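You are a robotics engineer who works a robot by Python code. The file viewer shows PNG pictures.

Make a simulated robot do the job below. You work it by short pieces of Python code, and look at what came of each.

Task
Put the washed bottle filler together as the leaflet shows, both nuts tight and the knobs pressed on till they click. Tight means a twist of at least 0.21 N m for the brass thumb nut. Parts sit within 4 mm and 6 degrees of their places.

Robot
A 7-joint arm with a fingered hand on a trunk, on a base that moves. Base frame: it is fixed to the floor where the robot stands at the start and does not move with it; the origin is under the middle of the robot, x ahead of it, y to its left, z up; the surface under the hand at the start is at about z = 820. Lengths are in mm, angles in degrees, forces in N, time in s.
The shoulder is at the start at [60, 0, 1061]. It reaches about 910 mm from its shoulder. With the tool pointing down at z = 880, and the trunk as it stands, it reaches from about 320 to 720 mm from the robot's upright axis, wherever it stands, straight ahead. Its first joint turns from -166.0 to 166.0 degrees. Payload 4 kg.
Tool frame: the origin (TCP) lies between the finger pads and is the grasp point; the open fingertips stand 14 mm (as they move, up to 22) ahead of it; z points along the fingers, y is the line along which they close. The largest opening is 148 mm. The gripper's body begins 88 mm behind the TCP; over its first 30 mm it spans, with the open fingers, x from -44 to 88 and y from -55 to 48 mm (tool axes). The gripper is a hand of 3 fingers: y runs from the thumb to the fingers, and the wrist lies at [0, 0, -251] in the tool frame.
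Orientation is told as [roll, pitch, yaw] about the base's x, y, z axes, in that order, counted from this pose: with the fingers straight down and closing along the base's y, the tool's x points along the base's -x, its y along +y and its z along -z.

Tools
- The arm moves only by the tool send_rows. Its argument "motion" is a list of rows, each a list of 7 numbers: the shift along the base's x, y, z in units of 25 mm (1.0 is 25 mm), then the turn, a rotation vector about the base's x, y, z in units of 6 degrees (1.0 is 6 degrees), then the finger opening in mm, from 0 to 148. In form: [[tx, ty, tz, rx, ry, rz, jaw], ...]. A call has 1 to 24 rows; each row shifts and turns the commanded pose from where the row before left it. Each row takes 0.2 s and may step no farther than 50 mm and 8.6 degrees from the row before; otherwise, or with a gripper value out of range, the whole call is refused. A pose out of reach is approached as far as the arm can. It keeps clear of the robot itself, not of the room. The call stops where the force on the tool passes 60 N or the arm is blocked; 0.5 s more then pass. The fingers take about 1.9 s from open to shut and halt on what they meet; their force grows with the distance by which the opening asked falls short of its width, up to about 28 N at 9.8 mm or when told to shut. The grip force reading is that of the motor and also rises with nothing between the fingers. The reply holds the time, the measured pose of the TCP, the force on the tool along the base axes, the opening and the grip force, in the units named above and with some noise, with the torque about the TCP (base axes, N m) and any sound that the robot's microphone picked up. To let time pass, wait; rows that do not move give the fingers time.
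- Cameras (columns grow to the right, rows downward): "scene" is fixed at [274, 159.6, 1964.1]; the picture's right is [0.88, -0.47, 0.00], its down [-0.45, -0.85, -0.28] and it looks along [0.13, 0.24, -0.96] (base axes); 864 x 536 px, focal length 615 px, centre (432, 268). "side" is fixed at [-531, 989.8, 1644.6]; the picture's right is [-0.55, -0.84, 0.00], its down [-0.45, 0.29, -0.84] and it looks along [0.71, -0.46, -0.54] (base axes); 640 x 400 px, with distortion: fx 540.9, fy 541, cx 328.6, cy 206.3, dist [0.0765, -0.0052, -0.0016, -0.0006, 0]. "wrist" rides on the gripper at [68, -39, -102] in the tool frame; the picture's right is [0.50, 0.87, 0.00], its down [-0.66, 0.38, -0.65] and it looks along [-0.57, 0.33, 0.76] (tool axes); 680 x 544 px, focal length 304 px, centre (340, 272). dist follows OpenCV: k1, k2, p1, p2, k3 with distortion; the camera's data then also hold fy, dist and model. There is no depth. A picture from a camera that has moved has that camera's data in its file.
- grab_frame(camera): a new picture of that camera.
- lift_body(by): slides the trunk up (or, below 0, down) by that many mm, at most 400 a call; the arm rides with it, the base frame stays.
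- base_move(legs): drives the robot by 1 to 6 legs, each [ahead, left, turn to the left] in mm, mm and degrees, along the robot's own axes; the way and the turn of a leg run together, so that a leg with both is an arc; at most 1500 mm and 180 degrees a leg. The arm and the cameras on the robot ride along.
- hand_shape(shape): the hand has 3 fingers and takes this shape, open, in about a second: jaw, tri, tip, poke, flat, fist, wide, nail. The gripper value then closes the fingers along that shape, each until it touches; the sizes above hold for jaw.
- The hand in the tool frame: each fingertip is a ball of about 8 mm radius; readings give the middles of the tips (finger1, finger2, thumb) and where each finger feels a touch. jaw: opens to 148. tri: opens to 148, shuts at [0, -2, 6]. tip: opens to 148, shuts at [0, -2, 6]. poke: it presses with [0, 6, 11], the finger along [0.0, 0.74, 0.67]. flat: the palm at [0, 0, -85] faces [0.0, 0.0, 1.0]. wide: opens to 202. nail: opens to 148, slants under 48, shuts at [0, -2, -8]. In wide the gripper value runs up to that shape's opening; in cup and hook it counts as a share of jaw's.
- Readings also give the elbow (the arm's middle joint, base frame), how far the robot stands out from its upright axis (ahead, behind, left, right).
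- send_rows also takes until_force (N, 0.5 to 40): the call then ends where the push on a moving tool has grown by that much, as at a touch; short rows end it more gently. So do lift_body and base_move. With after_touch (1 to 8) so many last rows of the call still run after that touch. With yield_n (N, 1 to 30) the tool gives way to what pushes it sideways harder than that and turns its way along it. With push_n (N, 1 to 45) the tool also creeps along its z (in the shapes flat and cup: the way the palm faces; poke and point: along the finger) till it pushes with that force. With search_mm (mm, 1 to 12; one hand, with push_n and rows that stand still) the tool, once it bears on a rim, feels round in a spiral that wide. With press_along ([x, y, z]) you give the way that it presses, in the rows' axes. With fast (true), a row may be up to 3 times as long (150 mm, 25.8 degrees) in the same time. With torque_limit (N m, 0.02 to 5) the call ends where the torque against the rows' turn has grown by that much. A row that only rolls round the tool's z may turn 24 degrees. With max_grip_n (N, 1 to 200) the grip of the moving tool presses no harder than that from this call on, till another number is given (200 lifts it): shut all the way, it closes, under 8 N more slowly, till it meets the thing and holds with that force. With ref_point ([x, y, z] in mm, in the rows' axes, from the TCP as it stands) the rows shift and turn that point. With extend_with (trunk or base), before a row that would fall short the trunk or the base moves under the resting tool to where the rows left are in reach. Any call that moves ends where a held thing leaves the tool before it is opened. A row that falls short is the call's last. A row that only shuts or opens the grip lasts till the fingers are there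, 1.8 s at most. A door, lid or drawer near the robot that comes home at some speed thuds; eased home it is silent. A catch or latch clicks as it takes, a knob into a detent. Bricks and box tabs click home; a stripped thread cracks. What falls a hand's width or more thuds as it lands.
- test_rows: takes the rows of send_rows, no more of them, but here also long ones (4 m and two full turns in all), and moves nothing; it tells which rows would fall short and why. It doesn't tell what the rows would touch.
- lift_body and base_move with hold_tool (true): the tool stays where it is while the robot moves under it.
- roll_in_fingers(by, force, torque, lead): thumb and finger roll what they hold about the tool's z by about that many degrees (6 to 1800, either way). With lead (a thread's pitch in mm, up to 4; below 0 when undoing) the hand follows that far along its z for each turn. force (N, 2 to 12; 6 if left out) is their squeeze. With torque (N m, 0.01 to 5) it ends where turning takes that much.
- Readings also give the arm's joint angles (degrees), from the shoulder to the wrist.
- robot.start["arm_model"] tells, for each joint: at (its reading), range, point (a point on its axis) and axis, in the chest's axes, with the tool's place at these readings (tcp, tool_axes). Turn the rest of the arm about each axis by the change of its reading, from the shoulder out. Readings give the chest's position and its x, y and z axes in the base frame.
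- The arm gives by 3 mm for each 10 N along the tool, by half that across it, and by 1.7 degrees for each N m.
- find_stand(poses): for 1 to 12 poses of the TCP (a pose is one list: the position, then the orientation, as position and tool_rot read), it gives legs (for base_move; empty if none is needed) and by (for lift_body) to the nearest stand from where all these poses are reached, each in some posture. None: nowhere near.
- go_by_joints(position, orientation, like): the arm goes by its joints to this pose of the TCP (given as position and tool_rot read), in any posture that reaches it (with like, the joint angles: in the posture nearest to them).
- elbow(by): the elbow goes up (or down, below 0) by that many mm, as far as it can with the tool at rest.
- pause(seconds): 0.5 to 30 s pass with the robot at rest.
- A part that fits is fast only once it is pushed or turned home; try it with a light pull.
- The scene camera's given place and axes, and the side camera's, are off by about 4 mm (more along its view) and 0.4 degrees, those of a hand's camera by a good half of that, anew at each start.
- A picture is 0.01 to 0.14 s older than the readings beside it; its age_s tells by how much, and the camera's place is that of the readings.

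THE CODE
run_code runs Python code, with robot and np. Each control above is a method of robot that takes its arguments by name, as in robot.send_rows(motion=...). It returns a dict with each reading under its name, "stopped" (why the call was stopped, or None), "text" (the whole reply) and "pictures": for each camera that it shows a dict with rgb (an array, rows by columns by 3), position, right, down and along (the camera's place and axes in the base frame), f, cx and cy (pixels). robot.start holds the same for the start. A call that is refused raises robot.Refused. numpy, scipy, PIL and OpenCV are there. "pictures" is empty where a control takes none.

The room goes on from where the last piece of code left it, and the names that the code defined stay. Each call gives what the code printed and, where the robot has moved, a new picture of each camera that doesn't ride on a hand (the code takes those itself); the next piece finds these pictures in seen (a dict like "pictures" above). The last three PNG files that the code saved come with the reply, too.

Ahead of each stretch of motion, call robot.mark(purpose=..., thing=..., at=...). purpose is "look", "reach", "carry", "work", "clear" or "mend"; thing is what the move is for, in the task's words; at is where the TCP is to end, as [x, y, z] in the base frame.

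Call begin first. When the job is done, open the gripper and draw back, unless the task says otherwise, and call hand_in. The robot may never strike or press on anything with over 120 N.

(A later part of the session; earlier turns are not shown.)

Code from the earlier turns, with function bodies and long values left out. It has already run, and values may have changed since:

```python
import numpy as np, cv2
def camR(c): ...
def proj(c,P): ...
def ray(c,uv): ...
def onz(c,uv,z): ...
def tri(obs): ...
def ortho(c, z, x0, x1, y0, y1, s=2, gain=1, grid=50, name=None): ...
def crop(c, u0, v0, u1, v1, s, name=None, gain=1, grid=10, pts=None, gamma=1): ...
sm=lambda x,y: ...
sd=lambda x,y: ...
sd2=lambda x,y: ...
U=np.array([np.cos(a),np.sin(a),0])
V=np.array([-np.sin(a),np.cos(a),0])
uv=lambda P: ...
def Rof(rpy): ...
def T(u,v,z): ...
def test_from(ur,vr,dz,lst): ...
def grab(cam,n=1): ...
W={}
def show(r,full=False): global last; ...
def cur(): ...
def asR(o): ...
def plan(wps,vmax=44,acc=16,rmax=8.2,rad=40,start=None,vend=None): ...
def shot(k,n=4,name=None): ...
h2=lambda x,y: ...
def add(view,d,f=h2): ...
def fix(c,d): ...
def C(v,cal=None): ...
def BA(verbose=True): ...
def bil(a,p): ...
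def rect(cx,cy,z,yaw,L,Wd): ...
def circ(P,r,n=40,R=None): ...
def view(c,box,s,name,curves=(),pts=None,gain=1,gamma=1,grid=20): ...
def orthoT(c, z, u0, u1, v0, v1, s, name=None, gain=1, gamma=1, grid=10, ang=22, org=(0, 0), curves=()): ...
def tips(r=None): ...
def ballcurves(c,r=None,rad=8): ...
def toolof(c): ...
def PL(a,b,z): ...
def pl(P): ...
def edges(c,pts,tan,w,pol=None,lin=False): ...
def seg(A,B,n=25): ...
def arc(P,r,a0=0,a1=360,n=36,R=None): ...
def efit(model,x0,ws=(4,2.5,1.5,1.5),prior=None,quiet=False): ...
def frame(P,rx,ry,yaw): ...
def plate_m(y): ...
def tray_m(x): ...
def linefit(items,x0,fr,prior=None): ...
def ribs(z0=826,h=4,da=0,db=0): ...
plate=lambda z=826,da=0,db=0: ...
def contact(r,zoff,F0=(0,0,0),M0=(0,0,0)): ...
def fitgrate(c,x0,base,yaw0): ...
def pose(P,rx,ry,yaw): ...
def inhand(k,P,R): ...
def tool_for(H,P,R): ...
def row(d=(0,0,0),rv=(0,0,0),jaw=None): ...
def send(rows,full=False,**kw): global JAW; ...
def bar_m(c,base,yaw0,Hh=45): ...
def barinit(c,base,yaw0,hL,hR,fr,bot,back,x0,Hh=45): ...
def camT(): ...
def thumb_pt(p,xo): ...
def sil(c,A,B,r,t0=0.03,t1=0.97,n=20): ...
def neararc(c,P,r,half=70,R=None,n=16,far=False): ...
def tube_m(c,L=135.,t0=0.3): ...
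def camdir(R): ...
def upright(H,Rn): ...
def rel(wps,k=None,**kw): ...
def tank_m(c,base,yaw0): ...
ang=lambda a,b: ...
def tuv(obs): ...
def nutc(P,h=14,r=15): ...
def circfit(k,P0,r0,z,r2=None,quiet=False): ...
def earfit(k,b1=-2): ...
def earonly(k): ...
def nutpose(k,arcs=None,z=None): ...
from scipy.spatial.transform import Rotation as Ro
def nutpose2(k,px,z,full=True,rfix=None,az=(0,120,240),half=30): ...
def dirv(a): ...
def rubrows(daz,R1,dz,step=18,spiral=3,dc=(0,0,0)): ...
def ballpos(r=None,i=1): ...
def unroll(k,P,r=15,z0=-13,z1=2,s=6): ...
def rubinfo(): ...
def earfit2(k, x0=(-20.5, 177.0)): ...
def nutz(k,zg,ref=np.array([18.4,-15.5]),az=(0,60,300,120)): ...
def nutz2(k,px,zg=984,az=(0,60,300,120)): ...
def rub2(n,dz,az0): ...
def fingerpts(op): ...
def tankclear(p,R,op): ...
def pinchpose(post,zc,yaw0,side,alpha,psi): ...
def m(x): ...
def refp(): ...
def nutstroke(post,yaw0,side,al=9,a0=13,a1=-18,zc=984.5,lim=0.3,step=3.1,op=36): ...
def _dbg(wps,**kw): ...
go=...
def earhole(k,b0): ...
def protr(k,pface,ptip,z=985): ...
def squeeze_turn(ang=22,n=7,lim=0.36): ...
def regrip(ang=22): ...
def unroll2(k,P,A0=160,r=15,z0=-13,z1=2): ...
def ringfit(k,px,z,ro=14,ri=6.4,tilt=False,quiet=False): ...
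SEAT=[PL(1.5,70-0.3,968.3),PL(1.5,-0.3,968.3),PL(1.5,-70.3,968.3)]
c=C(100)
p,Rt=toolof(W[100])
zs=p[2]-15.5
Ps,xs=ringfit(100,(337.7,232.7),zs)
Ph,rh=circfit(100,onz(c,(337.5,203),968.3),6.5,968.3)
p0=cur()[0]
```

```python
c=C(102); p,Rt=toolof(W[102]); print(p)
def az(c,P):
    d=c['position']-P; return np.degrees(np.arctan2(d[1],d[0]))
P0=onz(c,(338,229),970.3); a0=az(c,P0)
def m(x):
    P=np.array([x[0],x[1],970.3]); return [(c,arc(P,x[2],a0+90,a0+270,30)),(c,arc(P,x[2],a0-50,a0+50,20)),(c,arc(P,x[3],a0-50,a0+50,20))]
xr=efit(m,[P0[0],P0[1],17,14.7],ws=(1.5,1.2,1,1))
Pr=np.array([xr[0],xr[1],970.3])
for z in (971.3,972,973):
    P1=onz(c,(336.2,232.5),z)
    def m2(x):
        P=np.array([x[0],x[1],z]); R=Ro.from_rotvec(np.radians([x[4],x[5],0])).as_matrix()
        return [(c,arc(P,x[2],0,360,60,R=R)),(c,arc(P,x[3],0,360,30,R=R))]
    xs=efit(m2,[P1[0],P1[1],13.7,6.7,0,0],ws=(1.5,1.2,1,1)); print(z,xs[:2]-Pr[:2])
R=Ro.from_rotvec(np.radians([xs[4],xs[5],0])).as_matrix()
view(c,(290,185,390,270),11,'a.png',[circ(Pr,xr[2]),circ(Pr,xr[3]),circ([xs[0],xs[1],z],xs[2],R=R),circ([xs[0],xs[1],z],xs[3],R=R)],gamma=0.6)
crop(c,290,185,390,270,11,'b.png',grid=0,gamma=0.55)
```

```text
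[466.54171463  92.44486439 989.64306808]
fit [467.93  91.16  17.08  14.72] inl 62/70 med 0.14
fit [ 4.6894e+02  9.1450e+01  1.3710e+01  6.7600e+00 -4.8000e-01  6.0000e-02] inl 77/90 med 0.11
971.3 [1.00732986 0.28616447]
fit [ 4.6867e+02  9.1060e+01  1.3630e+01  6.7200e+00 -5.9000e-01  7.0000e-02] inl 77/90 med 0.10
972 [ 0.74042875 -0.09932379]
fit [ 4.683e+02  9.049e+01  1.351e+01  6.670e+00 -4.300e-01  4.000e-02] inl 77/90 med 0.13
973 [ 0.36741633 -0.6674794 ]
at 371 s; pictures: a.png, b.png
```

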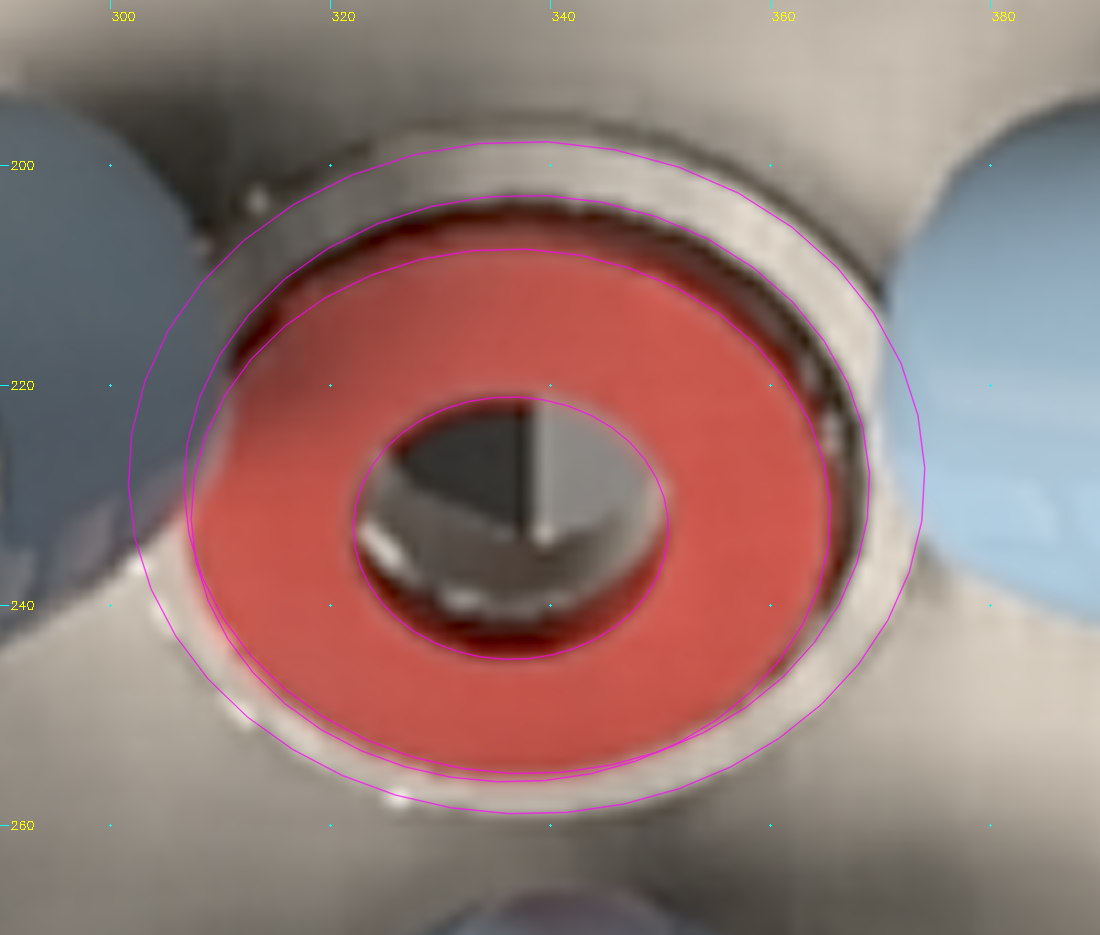

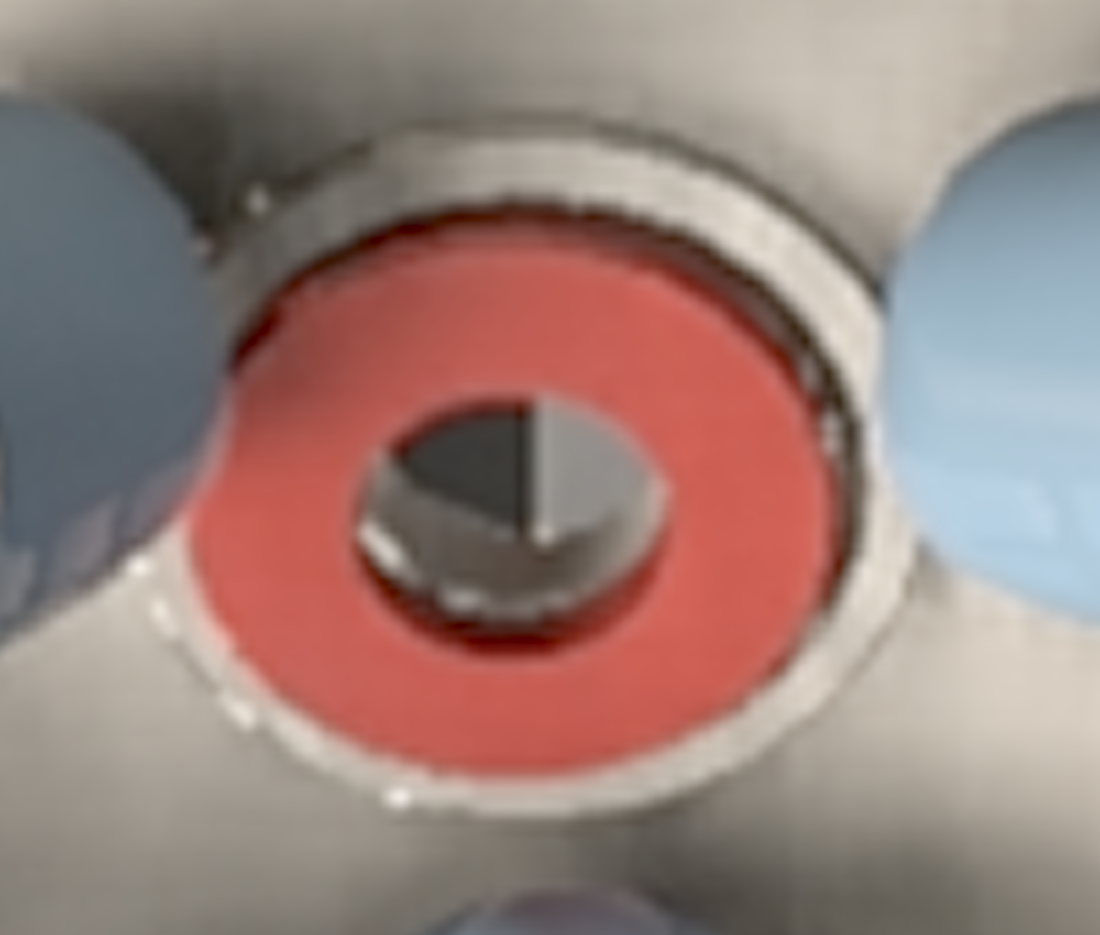

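```python
p0=cur()[0]; S1=T(425.7,243.7,831)
print(S1, pl(S1))
robot.mark(purpose='reach',thing='red seal',at=[float(S1[0]),float(S1[1]),845.0])
mid=PL(*( (np.array(pl(p0)[:2])*0.45+np.array(pl(S1)[:2])*0.55) ),1050)
r=go([(np.array([p0[0],p0[1],1030]),27,31),(np.array([p0[0],p0[1],1066]),27,31),(mid,25,36),(S1+[0,0,110],23,40),(S1+[0,0,42],23,40)],rad=30)
shot(103,name='a.png')
crop(C(103),270,150,410,280,8,'b.png',grid=10)
```

```text
[303.41054007 385.42473218 831.        ] [-11.89 406.78 831.  ]
t 373.9 stop None pos [302.7, 383.3, 873.5] uv [424.2 242.  873.5] rot [0.0, 0.0, 22.6] F [-0.9, -0.8, 0.7] M [-0.01, 0.05, -0.01] w 38.0 g 0.2
    {"joints allow a turn about the tool's z of": [310.0, -160.0]}
at 374 s; pictures: scene, side, a.png, b.png
```

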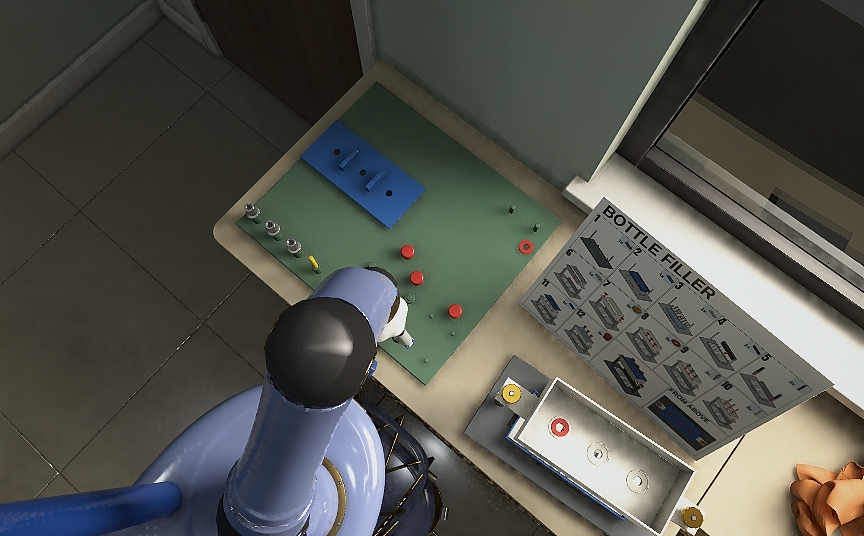

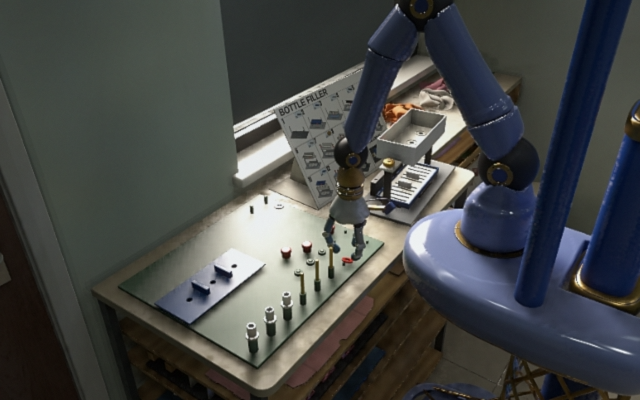

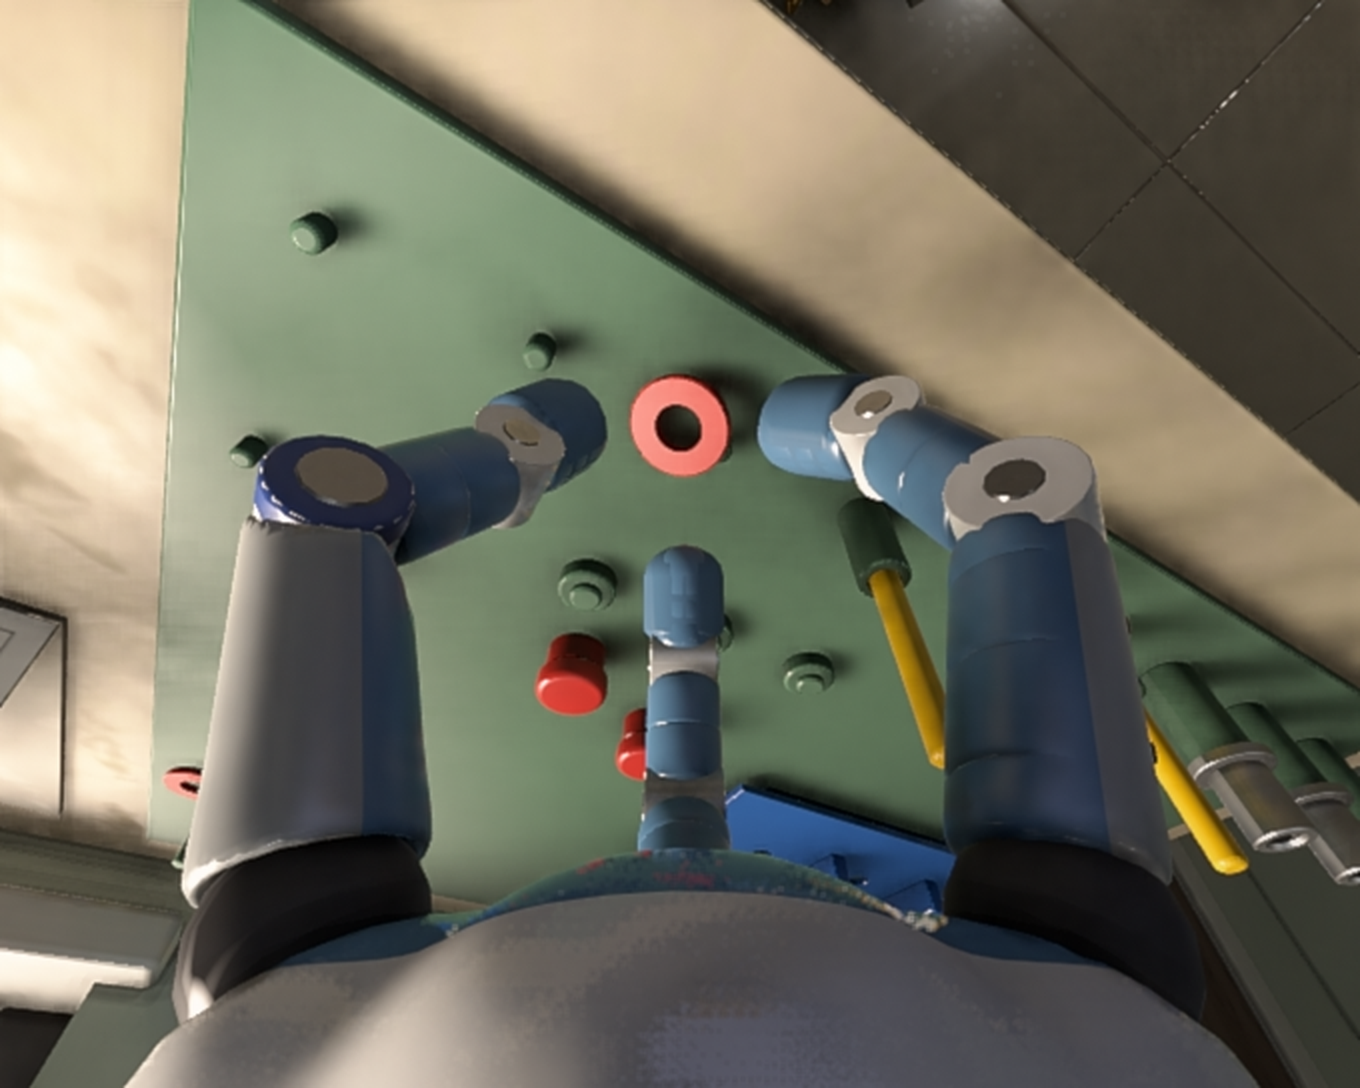

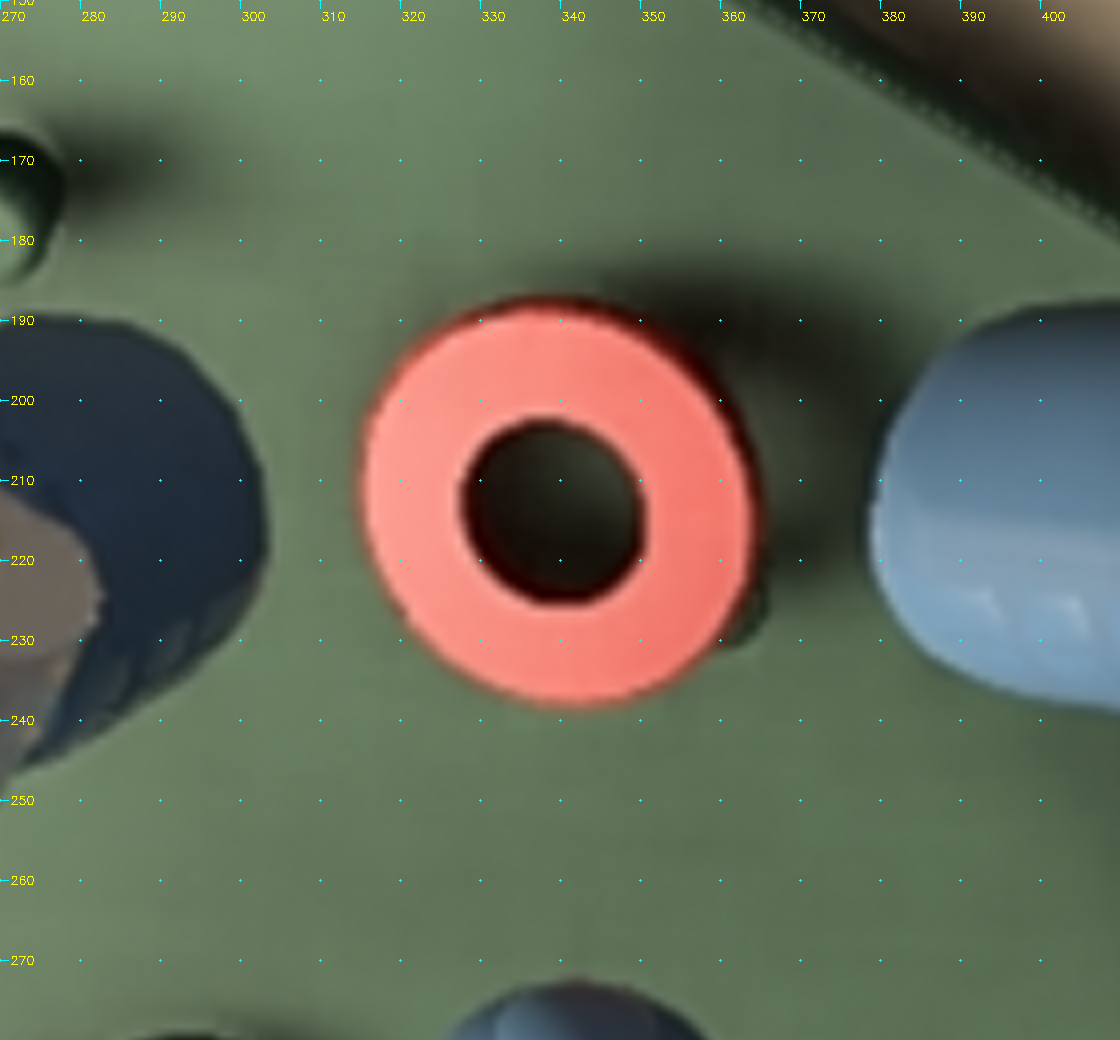

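```python
c=C(103); p,Rt=toolof(W[103]); print(p,cur()[0])
def sealfit(k,px,z,rx=0,ry=0,ro=13.7,ri=6.75,freez=True):
    c=C(k); P1=onz(c,px,z)
    def m2(x):
        P=np.array(x[:3]); R=Ro.from_rotvec(np.radians([x[3],x[4],0])).as_matrix()
        return [(c,arc(P,ro,0,360,60,R=R)),(c,arc(P,ri,0,360,30,R=R))]
    x=efit(m2,[*P1,rx,ry],ws=(3,2,1.2,1,1),prior=[50,50,3 if freez else 0.01,50,50]); R=Ro.from_rotvec(np.radians([x[3],x[4],0])).as_matrix()
    return x[:3],R
Ps,Rs=sealfit(103,(339.3,213.7),833,20*U[0],20*U[1])
print(Ps,uv(Ps),'normal',Rs[:,2],Rs[:,2]@U,Rs[:,2]@V,np.degrees(np.arccos(Rs[2,2])))
q=circ(Ps-Rs[:,2]*3,13.8,R=Rs); print('lowest',q[:,2].min(),'highest',q[:,2].max())
view(c,(250,150,390,270),8,'a.png',[circ(Ps,13.7,R=Rs),circ(Ps,6.75,R=Rs),q])
for px in [(269.5,178.5),(156,118),(121,227)]:
    print([uv(onz(c,px,z)).round(1) for z in (830,833,836)])
s=C(seen['side']); pp=proj(s,Ps)[0]; view(s,(int(pp[0])-25,int(pp[1])-20,int(pp[0])+25,int(pp[1])+20),18,'b.png',[circ(Ps,13.7,R=Rs)])
```

```text
[300.70622545 383.78533397 873.51307482] [302.7 383.3 873.5]
fit [304.99 386.97 828.97  18.24   6.03] inl 95/90 med 0.11
[304.99190488 386.97107668 828.96731066] [427.7 244.5 829. ] normal [ 0.10331893 -0.31242167  0.94430816] -0.021239574015828874 -0.3283762809869997 19.211880408903617
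lowest 821.59338619049 highest 830.675386180646
[array([427.4, 203.9, 830. ]), array([425.9, 203.9, 833. ]), array([424.4, 203.8, 836. ])]
[array([426.6, 150.2, 830. ]), array([425.1, 151.2, 833. ]), array([423.6, 152.3, 836. ])]
[array([496.3, 142.6, 830. ]), array([493.4, 143.8, 833. ]), array([490.5, 145. , 836. ])]
at 374 s; pictures: a.png, b.png
```

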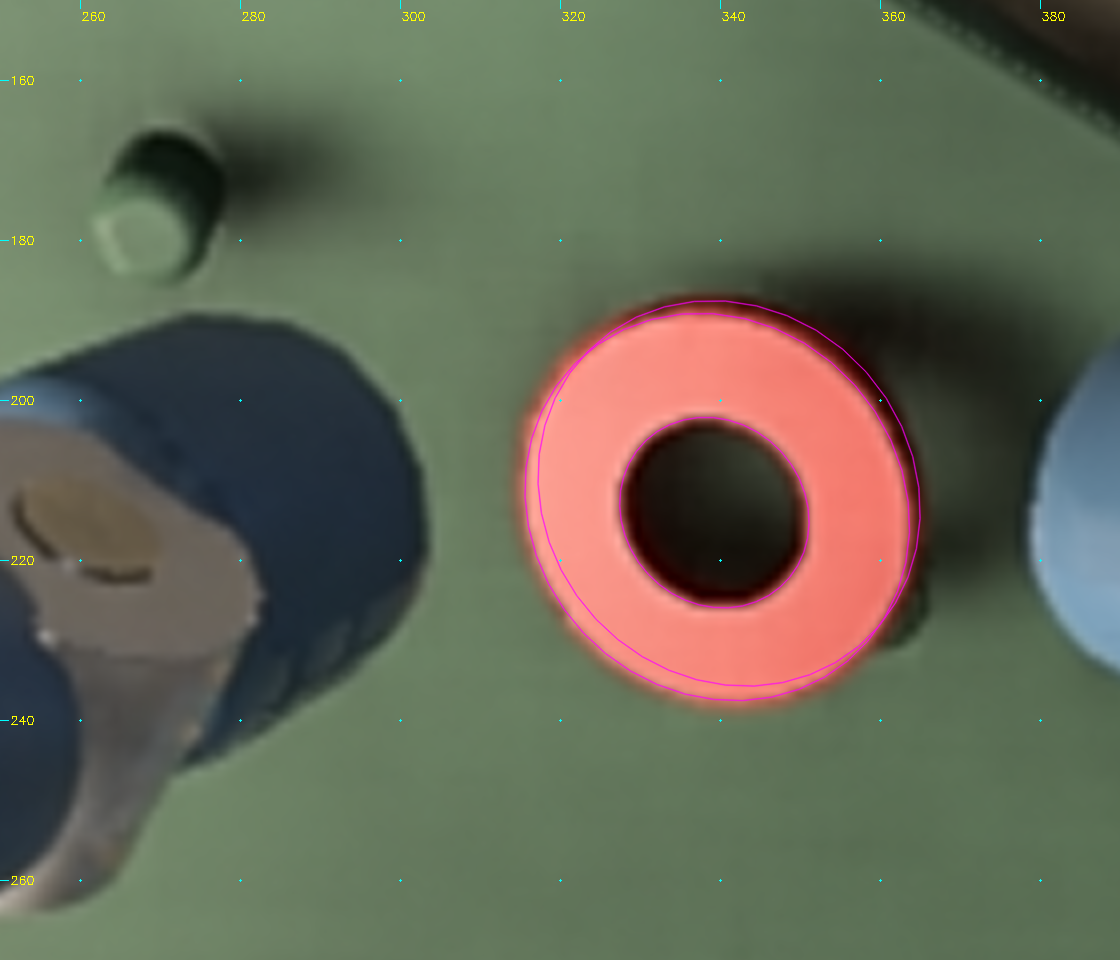

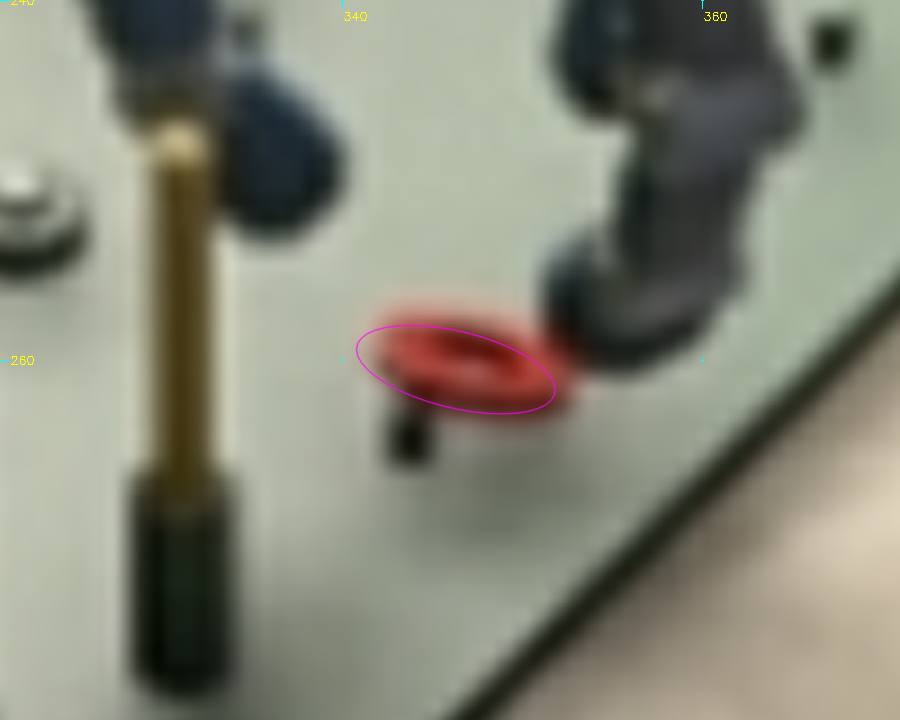

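```python
Ps,Rs=sealfit(103,(339.3,213.7),831.9,18,6,freez=False); print(uv(Ps))
H=Ps+13*dirv(7); H[2]=846.5
robot.mark(purpose='reach',thing='red seal',at=[float(v) for v in H])
r=rel([(np.array([H[0],H[1],866]),37,62)],103,vmax=8,acc=4)
r=send([row(jaw=62),row((0,0,-7)),row((0,0,-6)),row((0,0,-4)),row((0,0,-2.5))],until_force=3,full=True)
shot(104); crop(C(104),230,150,450,330,5,'b.png',grid=10)
```

```text
fit [304.   385.71 831.9   17.9    9.19] inl 82/90 med 0.23
[426.4 243.7 831.9]
t 375.1 stop None pos [317.8, 387.4, 865.5] uv [439.8 240.1 865.5] rot [0.1, 0.1, 37.0] F [0.2, 0.4, 1.1] M [0.03, -0.02, 0.02] w 59.9 g 0.0
    {"joints allow a turn about the tool's z of": [330.0, -150.0]}
t: 376.6
position: [319.6, 388.5, 848.1]
tool_rot: [0.1, 0.0, 36.9]
ft_force: [0.6, 0.3, -0.6]
torque: [-0.01, 0.01, 0.01]
grip_width: 59.8
grasp_force: 0.1
shape: tip
fingertips: [[34.0, 20.2, 5.9], [-34.6, 19.0, 6.7], [0.0, -37.7, 6.4]]
joint angles: [-2.2, 35.5, 14.6, 132.1, -32.5, 15.7, -59.4]
elbow: [254.1, 288.3, 1401.2]
joints allow a turn about the tool's z of: [330.0, -150.0]
trunk travel left (down, up): [-583.0, 7.0]
robot x, y, heading: [1.7, 164.7, 21.7]
stands out: [438.0, 334.0, 341.0, 327.0]
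chest position: [0.8, 163.5, 1146.8]
chest axes: [[0.9281, 0.3723, -0.0002], [-0.3723, 0.9281, -0.0001], [0.0001, 0.0001, 1.0]]
at 377 s; pictures: scene, side, b.png
```

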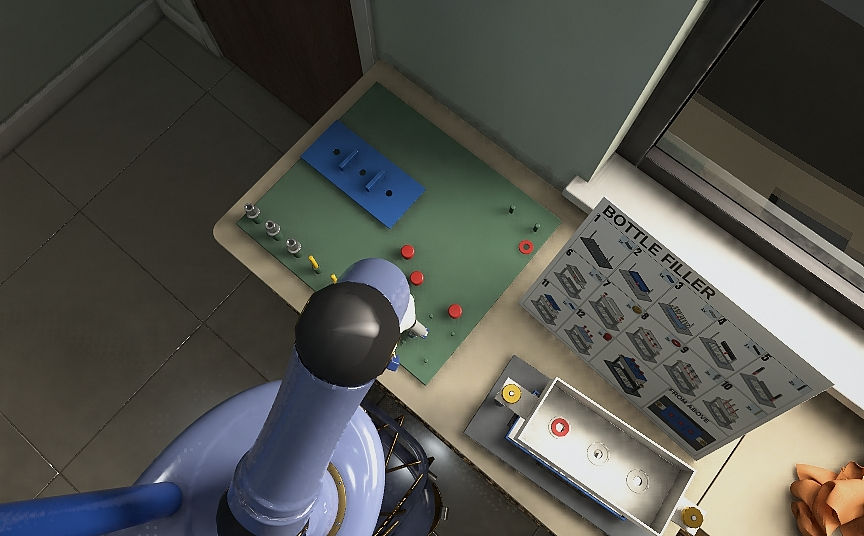

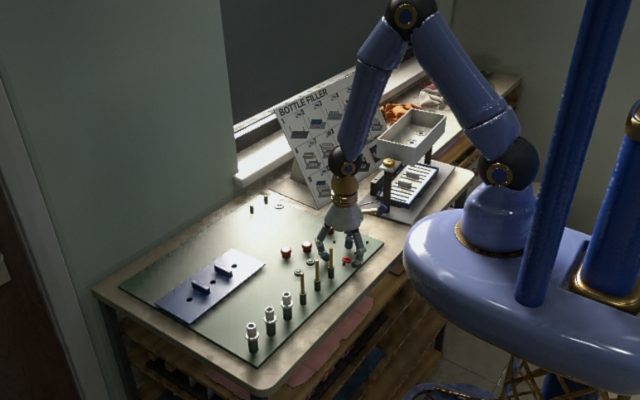

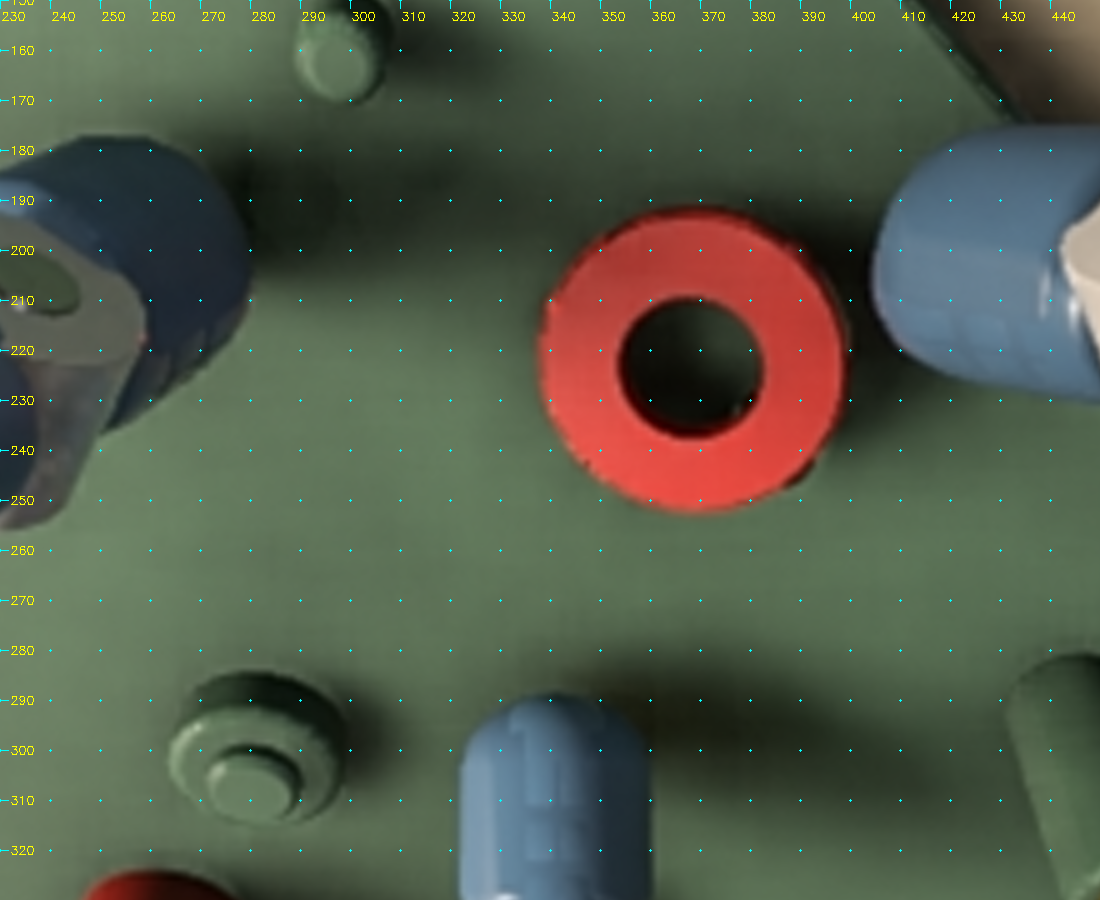

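```python
r=send([row((0,0,-1),jaw=55),row((0,0,-1),jaw=49),row(jaw=43),row(jaw=37),row(jaw=32)],full=True)
shot(105); crop(C(105),260,160,420,300,7,'b.png',grid=10)
```

```text
t: 378.9
position: [318.6, 388.6, 845.7]
tool_rot: [0.1, -0.1, 36.9]
ft_force: [-0.2, 1.0, 0.7]
mean force: [0.12, 0.08, 0.14]
torque: [-0.01, 0.01, -0.02]
grip_width: 32.4
grasp_force: 0.0
shape: tip
fingertips: [[17.9, 10.7, 4.7], [-16.1, 9.8, 3.8], [-0.3, -20.8, 4.7]]
joint angles: [-2.6, 35.9, 14.2, 132.0, -32.7, 15.3, -59.1]
elbow: [256.8, 288.6, 1400.3]
joints allow a turn about the tool's z of: [330.0, -150.0]
trunk travel left (down, up): [-583.0, 7.0]
robot x, y, heading: [1.7, 164.7, 21.7]
stands out: [435.0, 334.0, 341.0, 327.0]
chest position: [0.7, 163.4, 1146.8]
chest axes: [[0.9281, 0.3723, -0.0001], [-0.3723, 0.9281, -0.0001], [0.0, 0.0001, 1.0]]
at 379 s; pictures: scene, side, b.png
```

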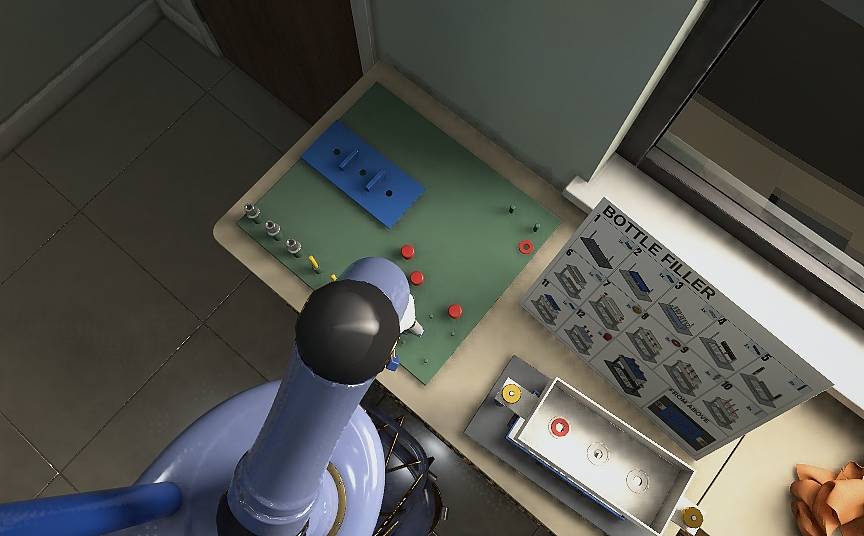

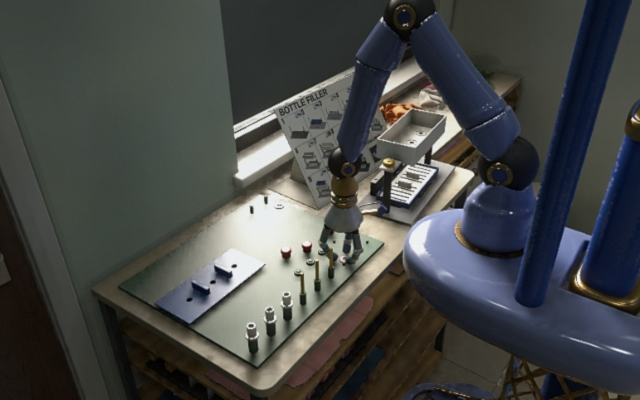

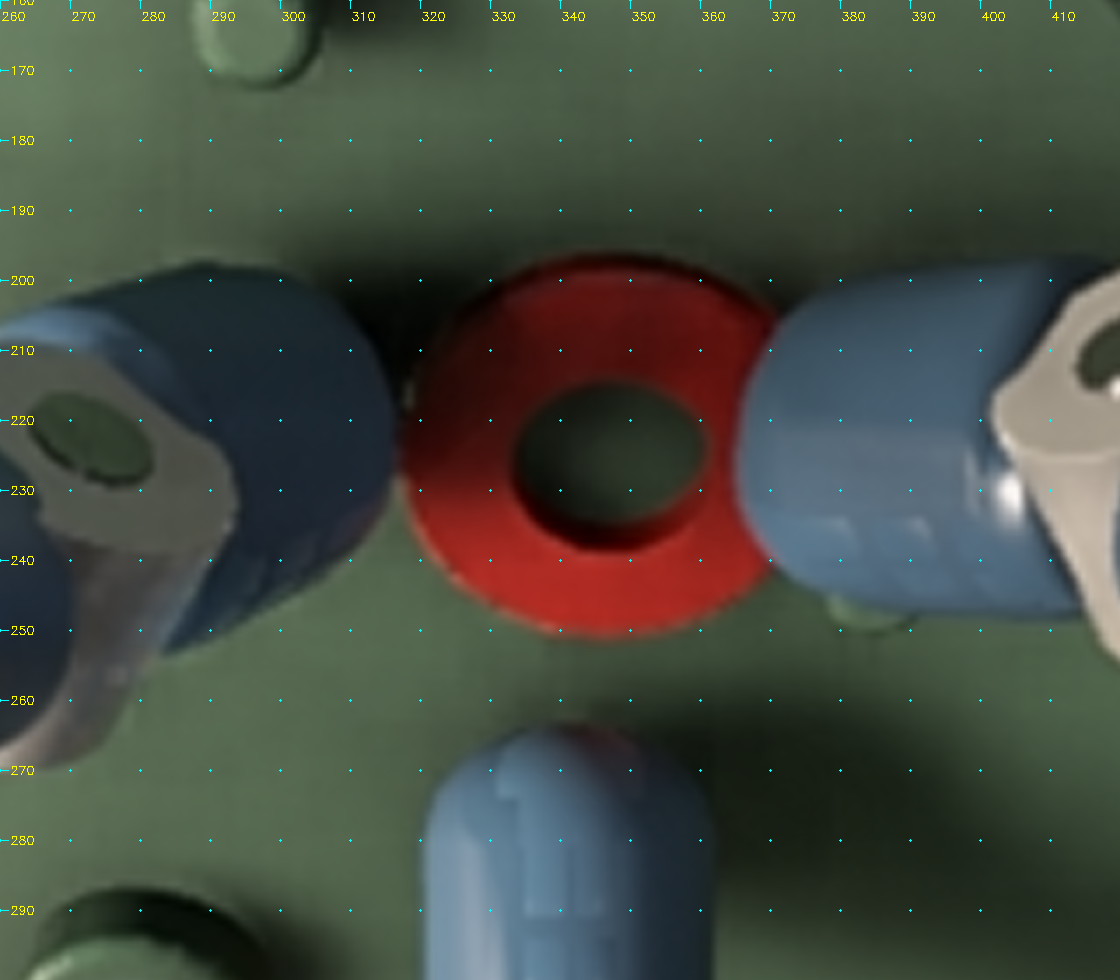

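```python
c=C(105); p,Rt=toolof(W[105]); print(p,cur()[0])
Ps,Rs=sealfit(105,(347,226.5),827.8,0,0,freez=False); print(uv(Ps),'tool',Rt.T@(Ps-p),np.degrees(np.arccos(Rs[2,2])))
Pp=onz(c,(384.5,250.3),832.5); d=Pp-c['position']; d[2]=0; Pp=Pp-3*d/np.linalg.norm(d); print('peg',uv(Pp))
for yaw in (37,47,55,62):
    print(yaw,[round(float(np.linalg.norm((Ps+r_*dirv(yaw+150)-Pp)[:2])),1) for r_ in (21,15)],[round(float(np.linalg.norm((Ps+r_*dirv(yaw+30)-Pp)[:2])),1) for r_ in (21,15)])
view(c,(260,160,420,300),7,'a.png',[circ(Ps,13.7,R=Rs),circ(Ps,6.75,R=Rs),circ(Pp,3)])
```

```text
[318.20495575 387.56493331 845.06144313] [318.6 388.6 845.7]
fit [314.24 384.62 827.8    1.94  -1.2 ] inl 64/90 med 0.22
[435.4 238.9 827.8] tool [ 4.91653742  0.01970348 17.26791227] 2.2805748885409596
peg [428.8 256.  832.5]
37 [17.9, 15.3] [21.6, 18.4]
47 [20.9, 17.8] [18.7, 16.0]
55 [23.1, 19.7] [16.3, 14.0]
62 [25.0, 21.3] [14.1, 12.1]
at 379 s; pictures: a.png
```

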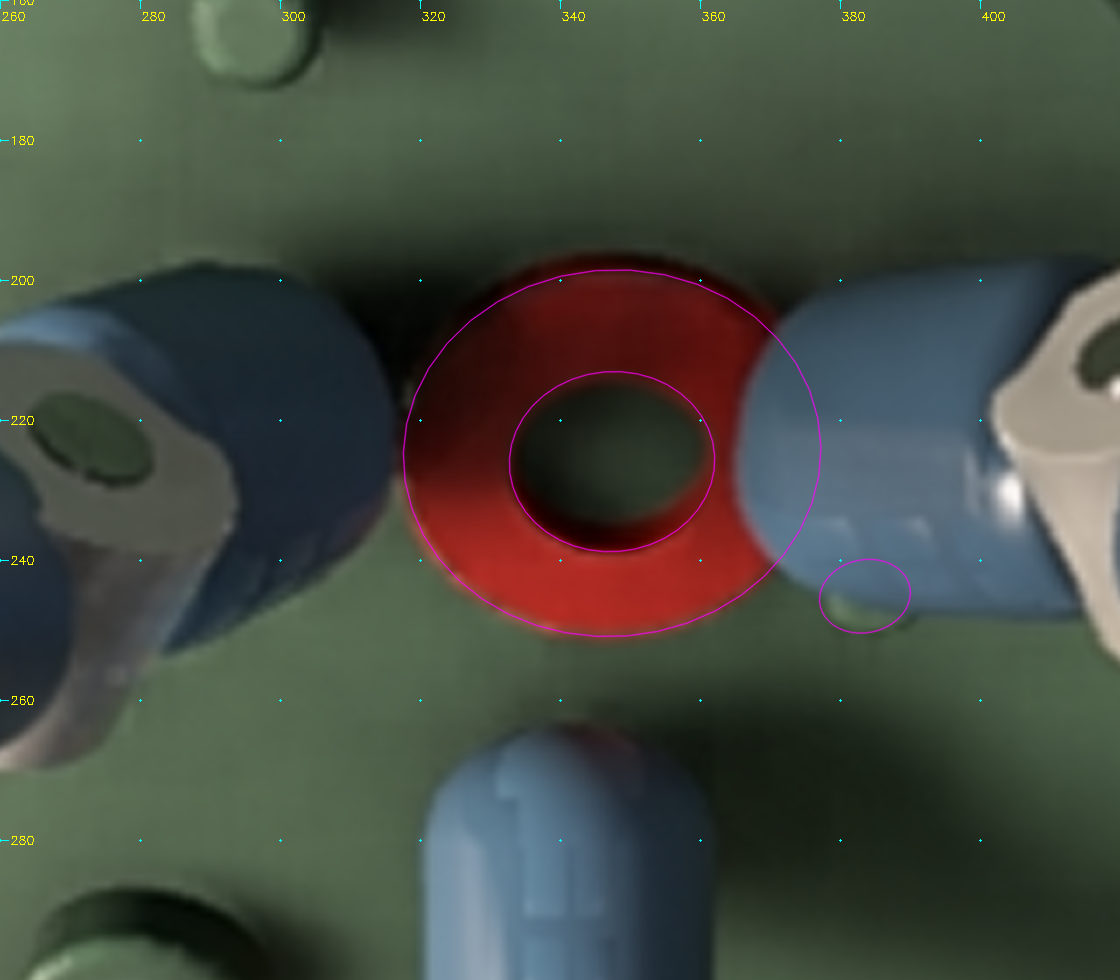

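```python
d=Ps-(p+Rt@np.array([-0.2,-0.2,17.3])); d[2]=0; print(d)
r=send([row(d*0.6,(0,0,2)),row(d*0.4+[0,0,-0.5],(0,0,1)),row((0,0,-1.2)),row((0,0,-1.2)),row((0,0,-1.2)),row((0,0,-1.2))],until_force=1.5)
r=send([row(),row(jaw=0)],push_n=3,max_grip_n=5,full=True)
shot(106); crop(C(106),260,160,420,300,7,'b.png',grid=10)
```

```text
[-4.21712289 -2.90561816  0.        ]
t 380.5 stop stopped in row 5: the force on the tool changed by as much as was asked; the commanded pose now lies on the row's line, as far along as the tool got pos [315.2, 384.3, 844.0] uv [436.2 238.2 844. ] rot [0.1, 0.1, 40.1] F [-0.8, 0.7, 0.9] M [-0.04, -0.04, 0.0] w 32.4 g 0.0
    {'touch': [None, None, [-1.8, -24.9, 15.1]], "joints allow a turn about the tool's z of": [330.0, -150.0], 'stopped in row 5': "the force on the tool changed by as much as was asked; the commanded pose now lies on the row's line, as far along as the tool got"}
t: 382.0
position: [313.8, 386.2, 842.9]
tool_rot: [0.1, 0.0, 40.1]
ft_force: [-0.3, -0.2, 6.1]
mean force: [-0.32, -0.22, 3.3]
torque: [-0.05, -0.06, -0.02]
grip_width: 16.3
grasp_force: 5.1
shape: tip
fingertips: [[12.7, 7.4, 5.3], [-13.7, 8.1, 4.8], [0.1, -12.9, 5.2]]
touch: [[11.7, 7.2, 13.6], [-12.5, 5.6, 14.1], [0.5, -14.7, 12.8]]
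joint angles: [-2.7, 35.6, 14.2, 133.0, -34.2, 14.8, -60.6]
elbow: [258.4, 285.1, 1400.0]
joints allow a turn about the tool's z of: [330.0, -150.0]
trunk travel left (down, up): [-583.0, 7.0]
robot x, y, heading: [1.7, 164.7, 21.7]
stands out: [429.0, 334.0, 341.0, 327.0]
chest position: [0.5, 163.2, 1146.9]
chest axes: [[0.9281, 0.3722, 0.0002], [-0.3722, 0.9281, 0.0], [-0.0002, -0.0001, 1.0]]
at 382 s; pictures: scene, side, b.png
```

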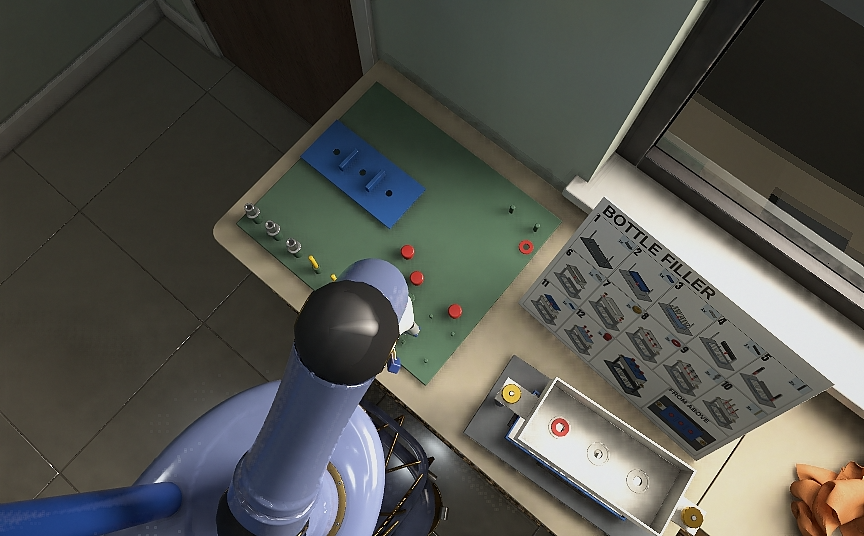

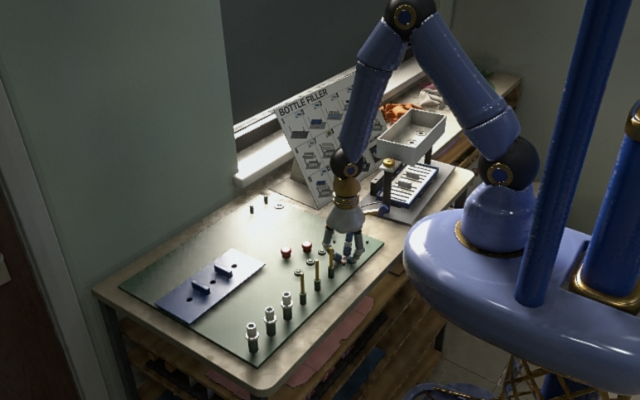

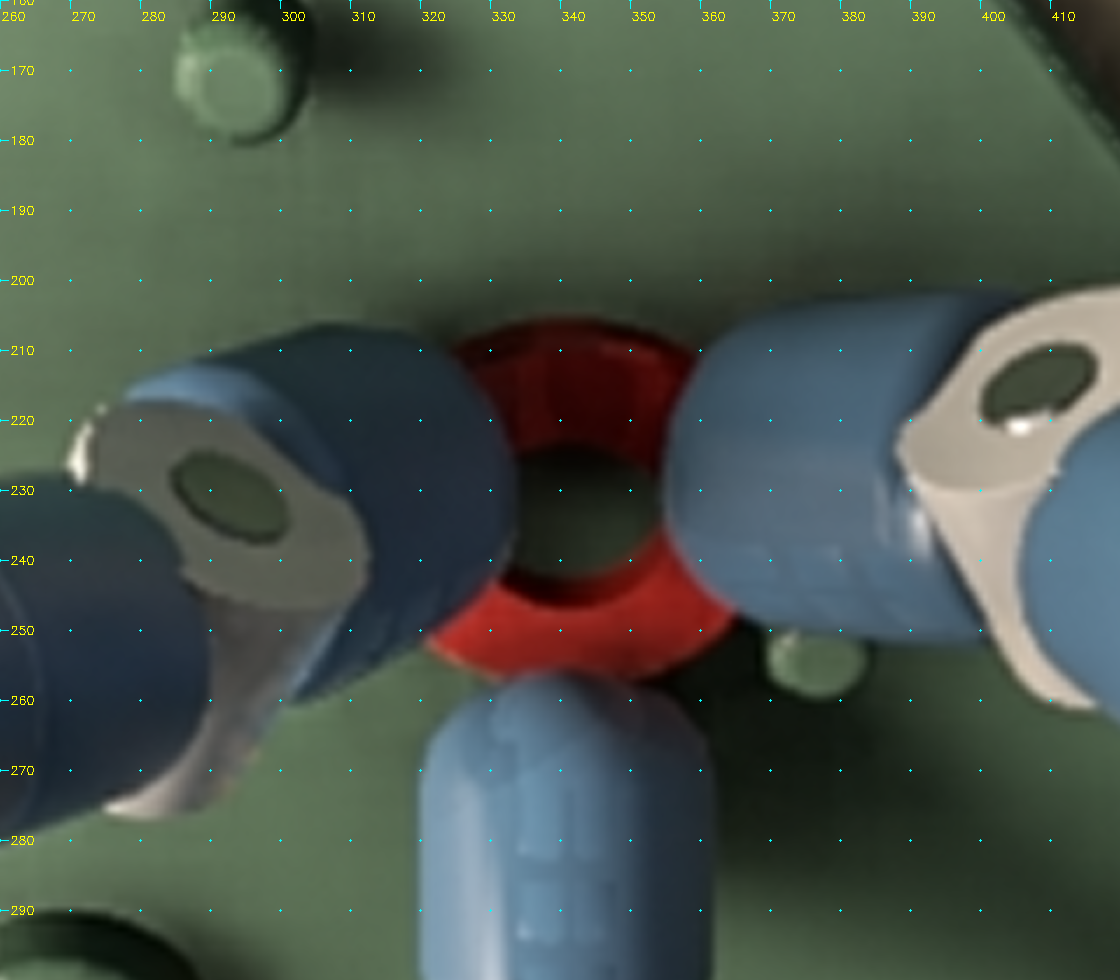

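```python
robot.mark(purpose='carry',thing='red seal',at=[float(SEAT[1][0]),float(SEAT[1][1]),988.5])
r=send([row((0,0,4)),row((0,0,8)),row((0,0,9))],full=True)
shot(107); crop(C(107),260,160,420,300,7,'b.png',grid=10)
```

```text
t: 383.1
position: [314.0, 385.5, 862.3]
tool_rot: [0.1, 0.0, 40.1]
ft_force: [-0.6, 0.2, -0.2]
torque: [-0.02, -0.02, -0.01]
grip_width: 15.9
grasp_force: 4.9
shape: tip
fingertips: [[12.7, 7.4, 5.3], [-12.8, 7.3, 4.6], [0.1, -12.9, 5.2]]
touch: [[11.4, 6.7, 14.3], [-11.7, 5.4, 14.0], [0.7, -14.0, 13.4]]
joint angles: [0.4, 32.5, 17.8, 133.6, -32.3, 17.9, -62.5]
elbow: [245.4, 273.3, 1410.4]
joints allow a turn about the tool's z of: [330.0, -140.0]
trunk travel left (down, up): [-583.0, 7.0]
robot x, y, heading: [1.7, 164.7, 21.7]
stands out: [430.0, 334.0, 341.0, 327.0]
chest position: [0.8, 163.5, 1146.8]
chest axes: [[0.9281, 0.3723, -0.0002], [-0.3723, 0.9281, -0.0001], [0.0001, 0.0002, 1.0]]
at 383 s; pictures: scene, side, b.png
```

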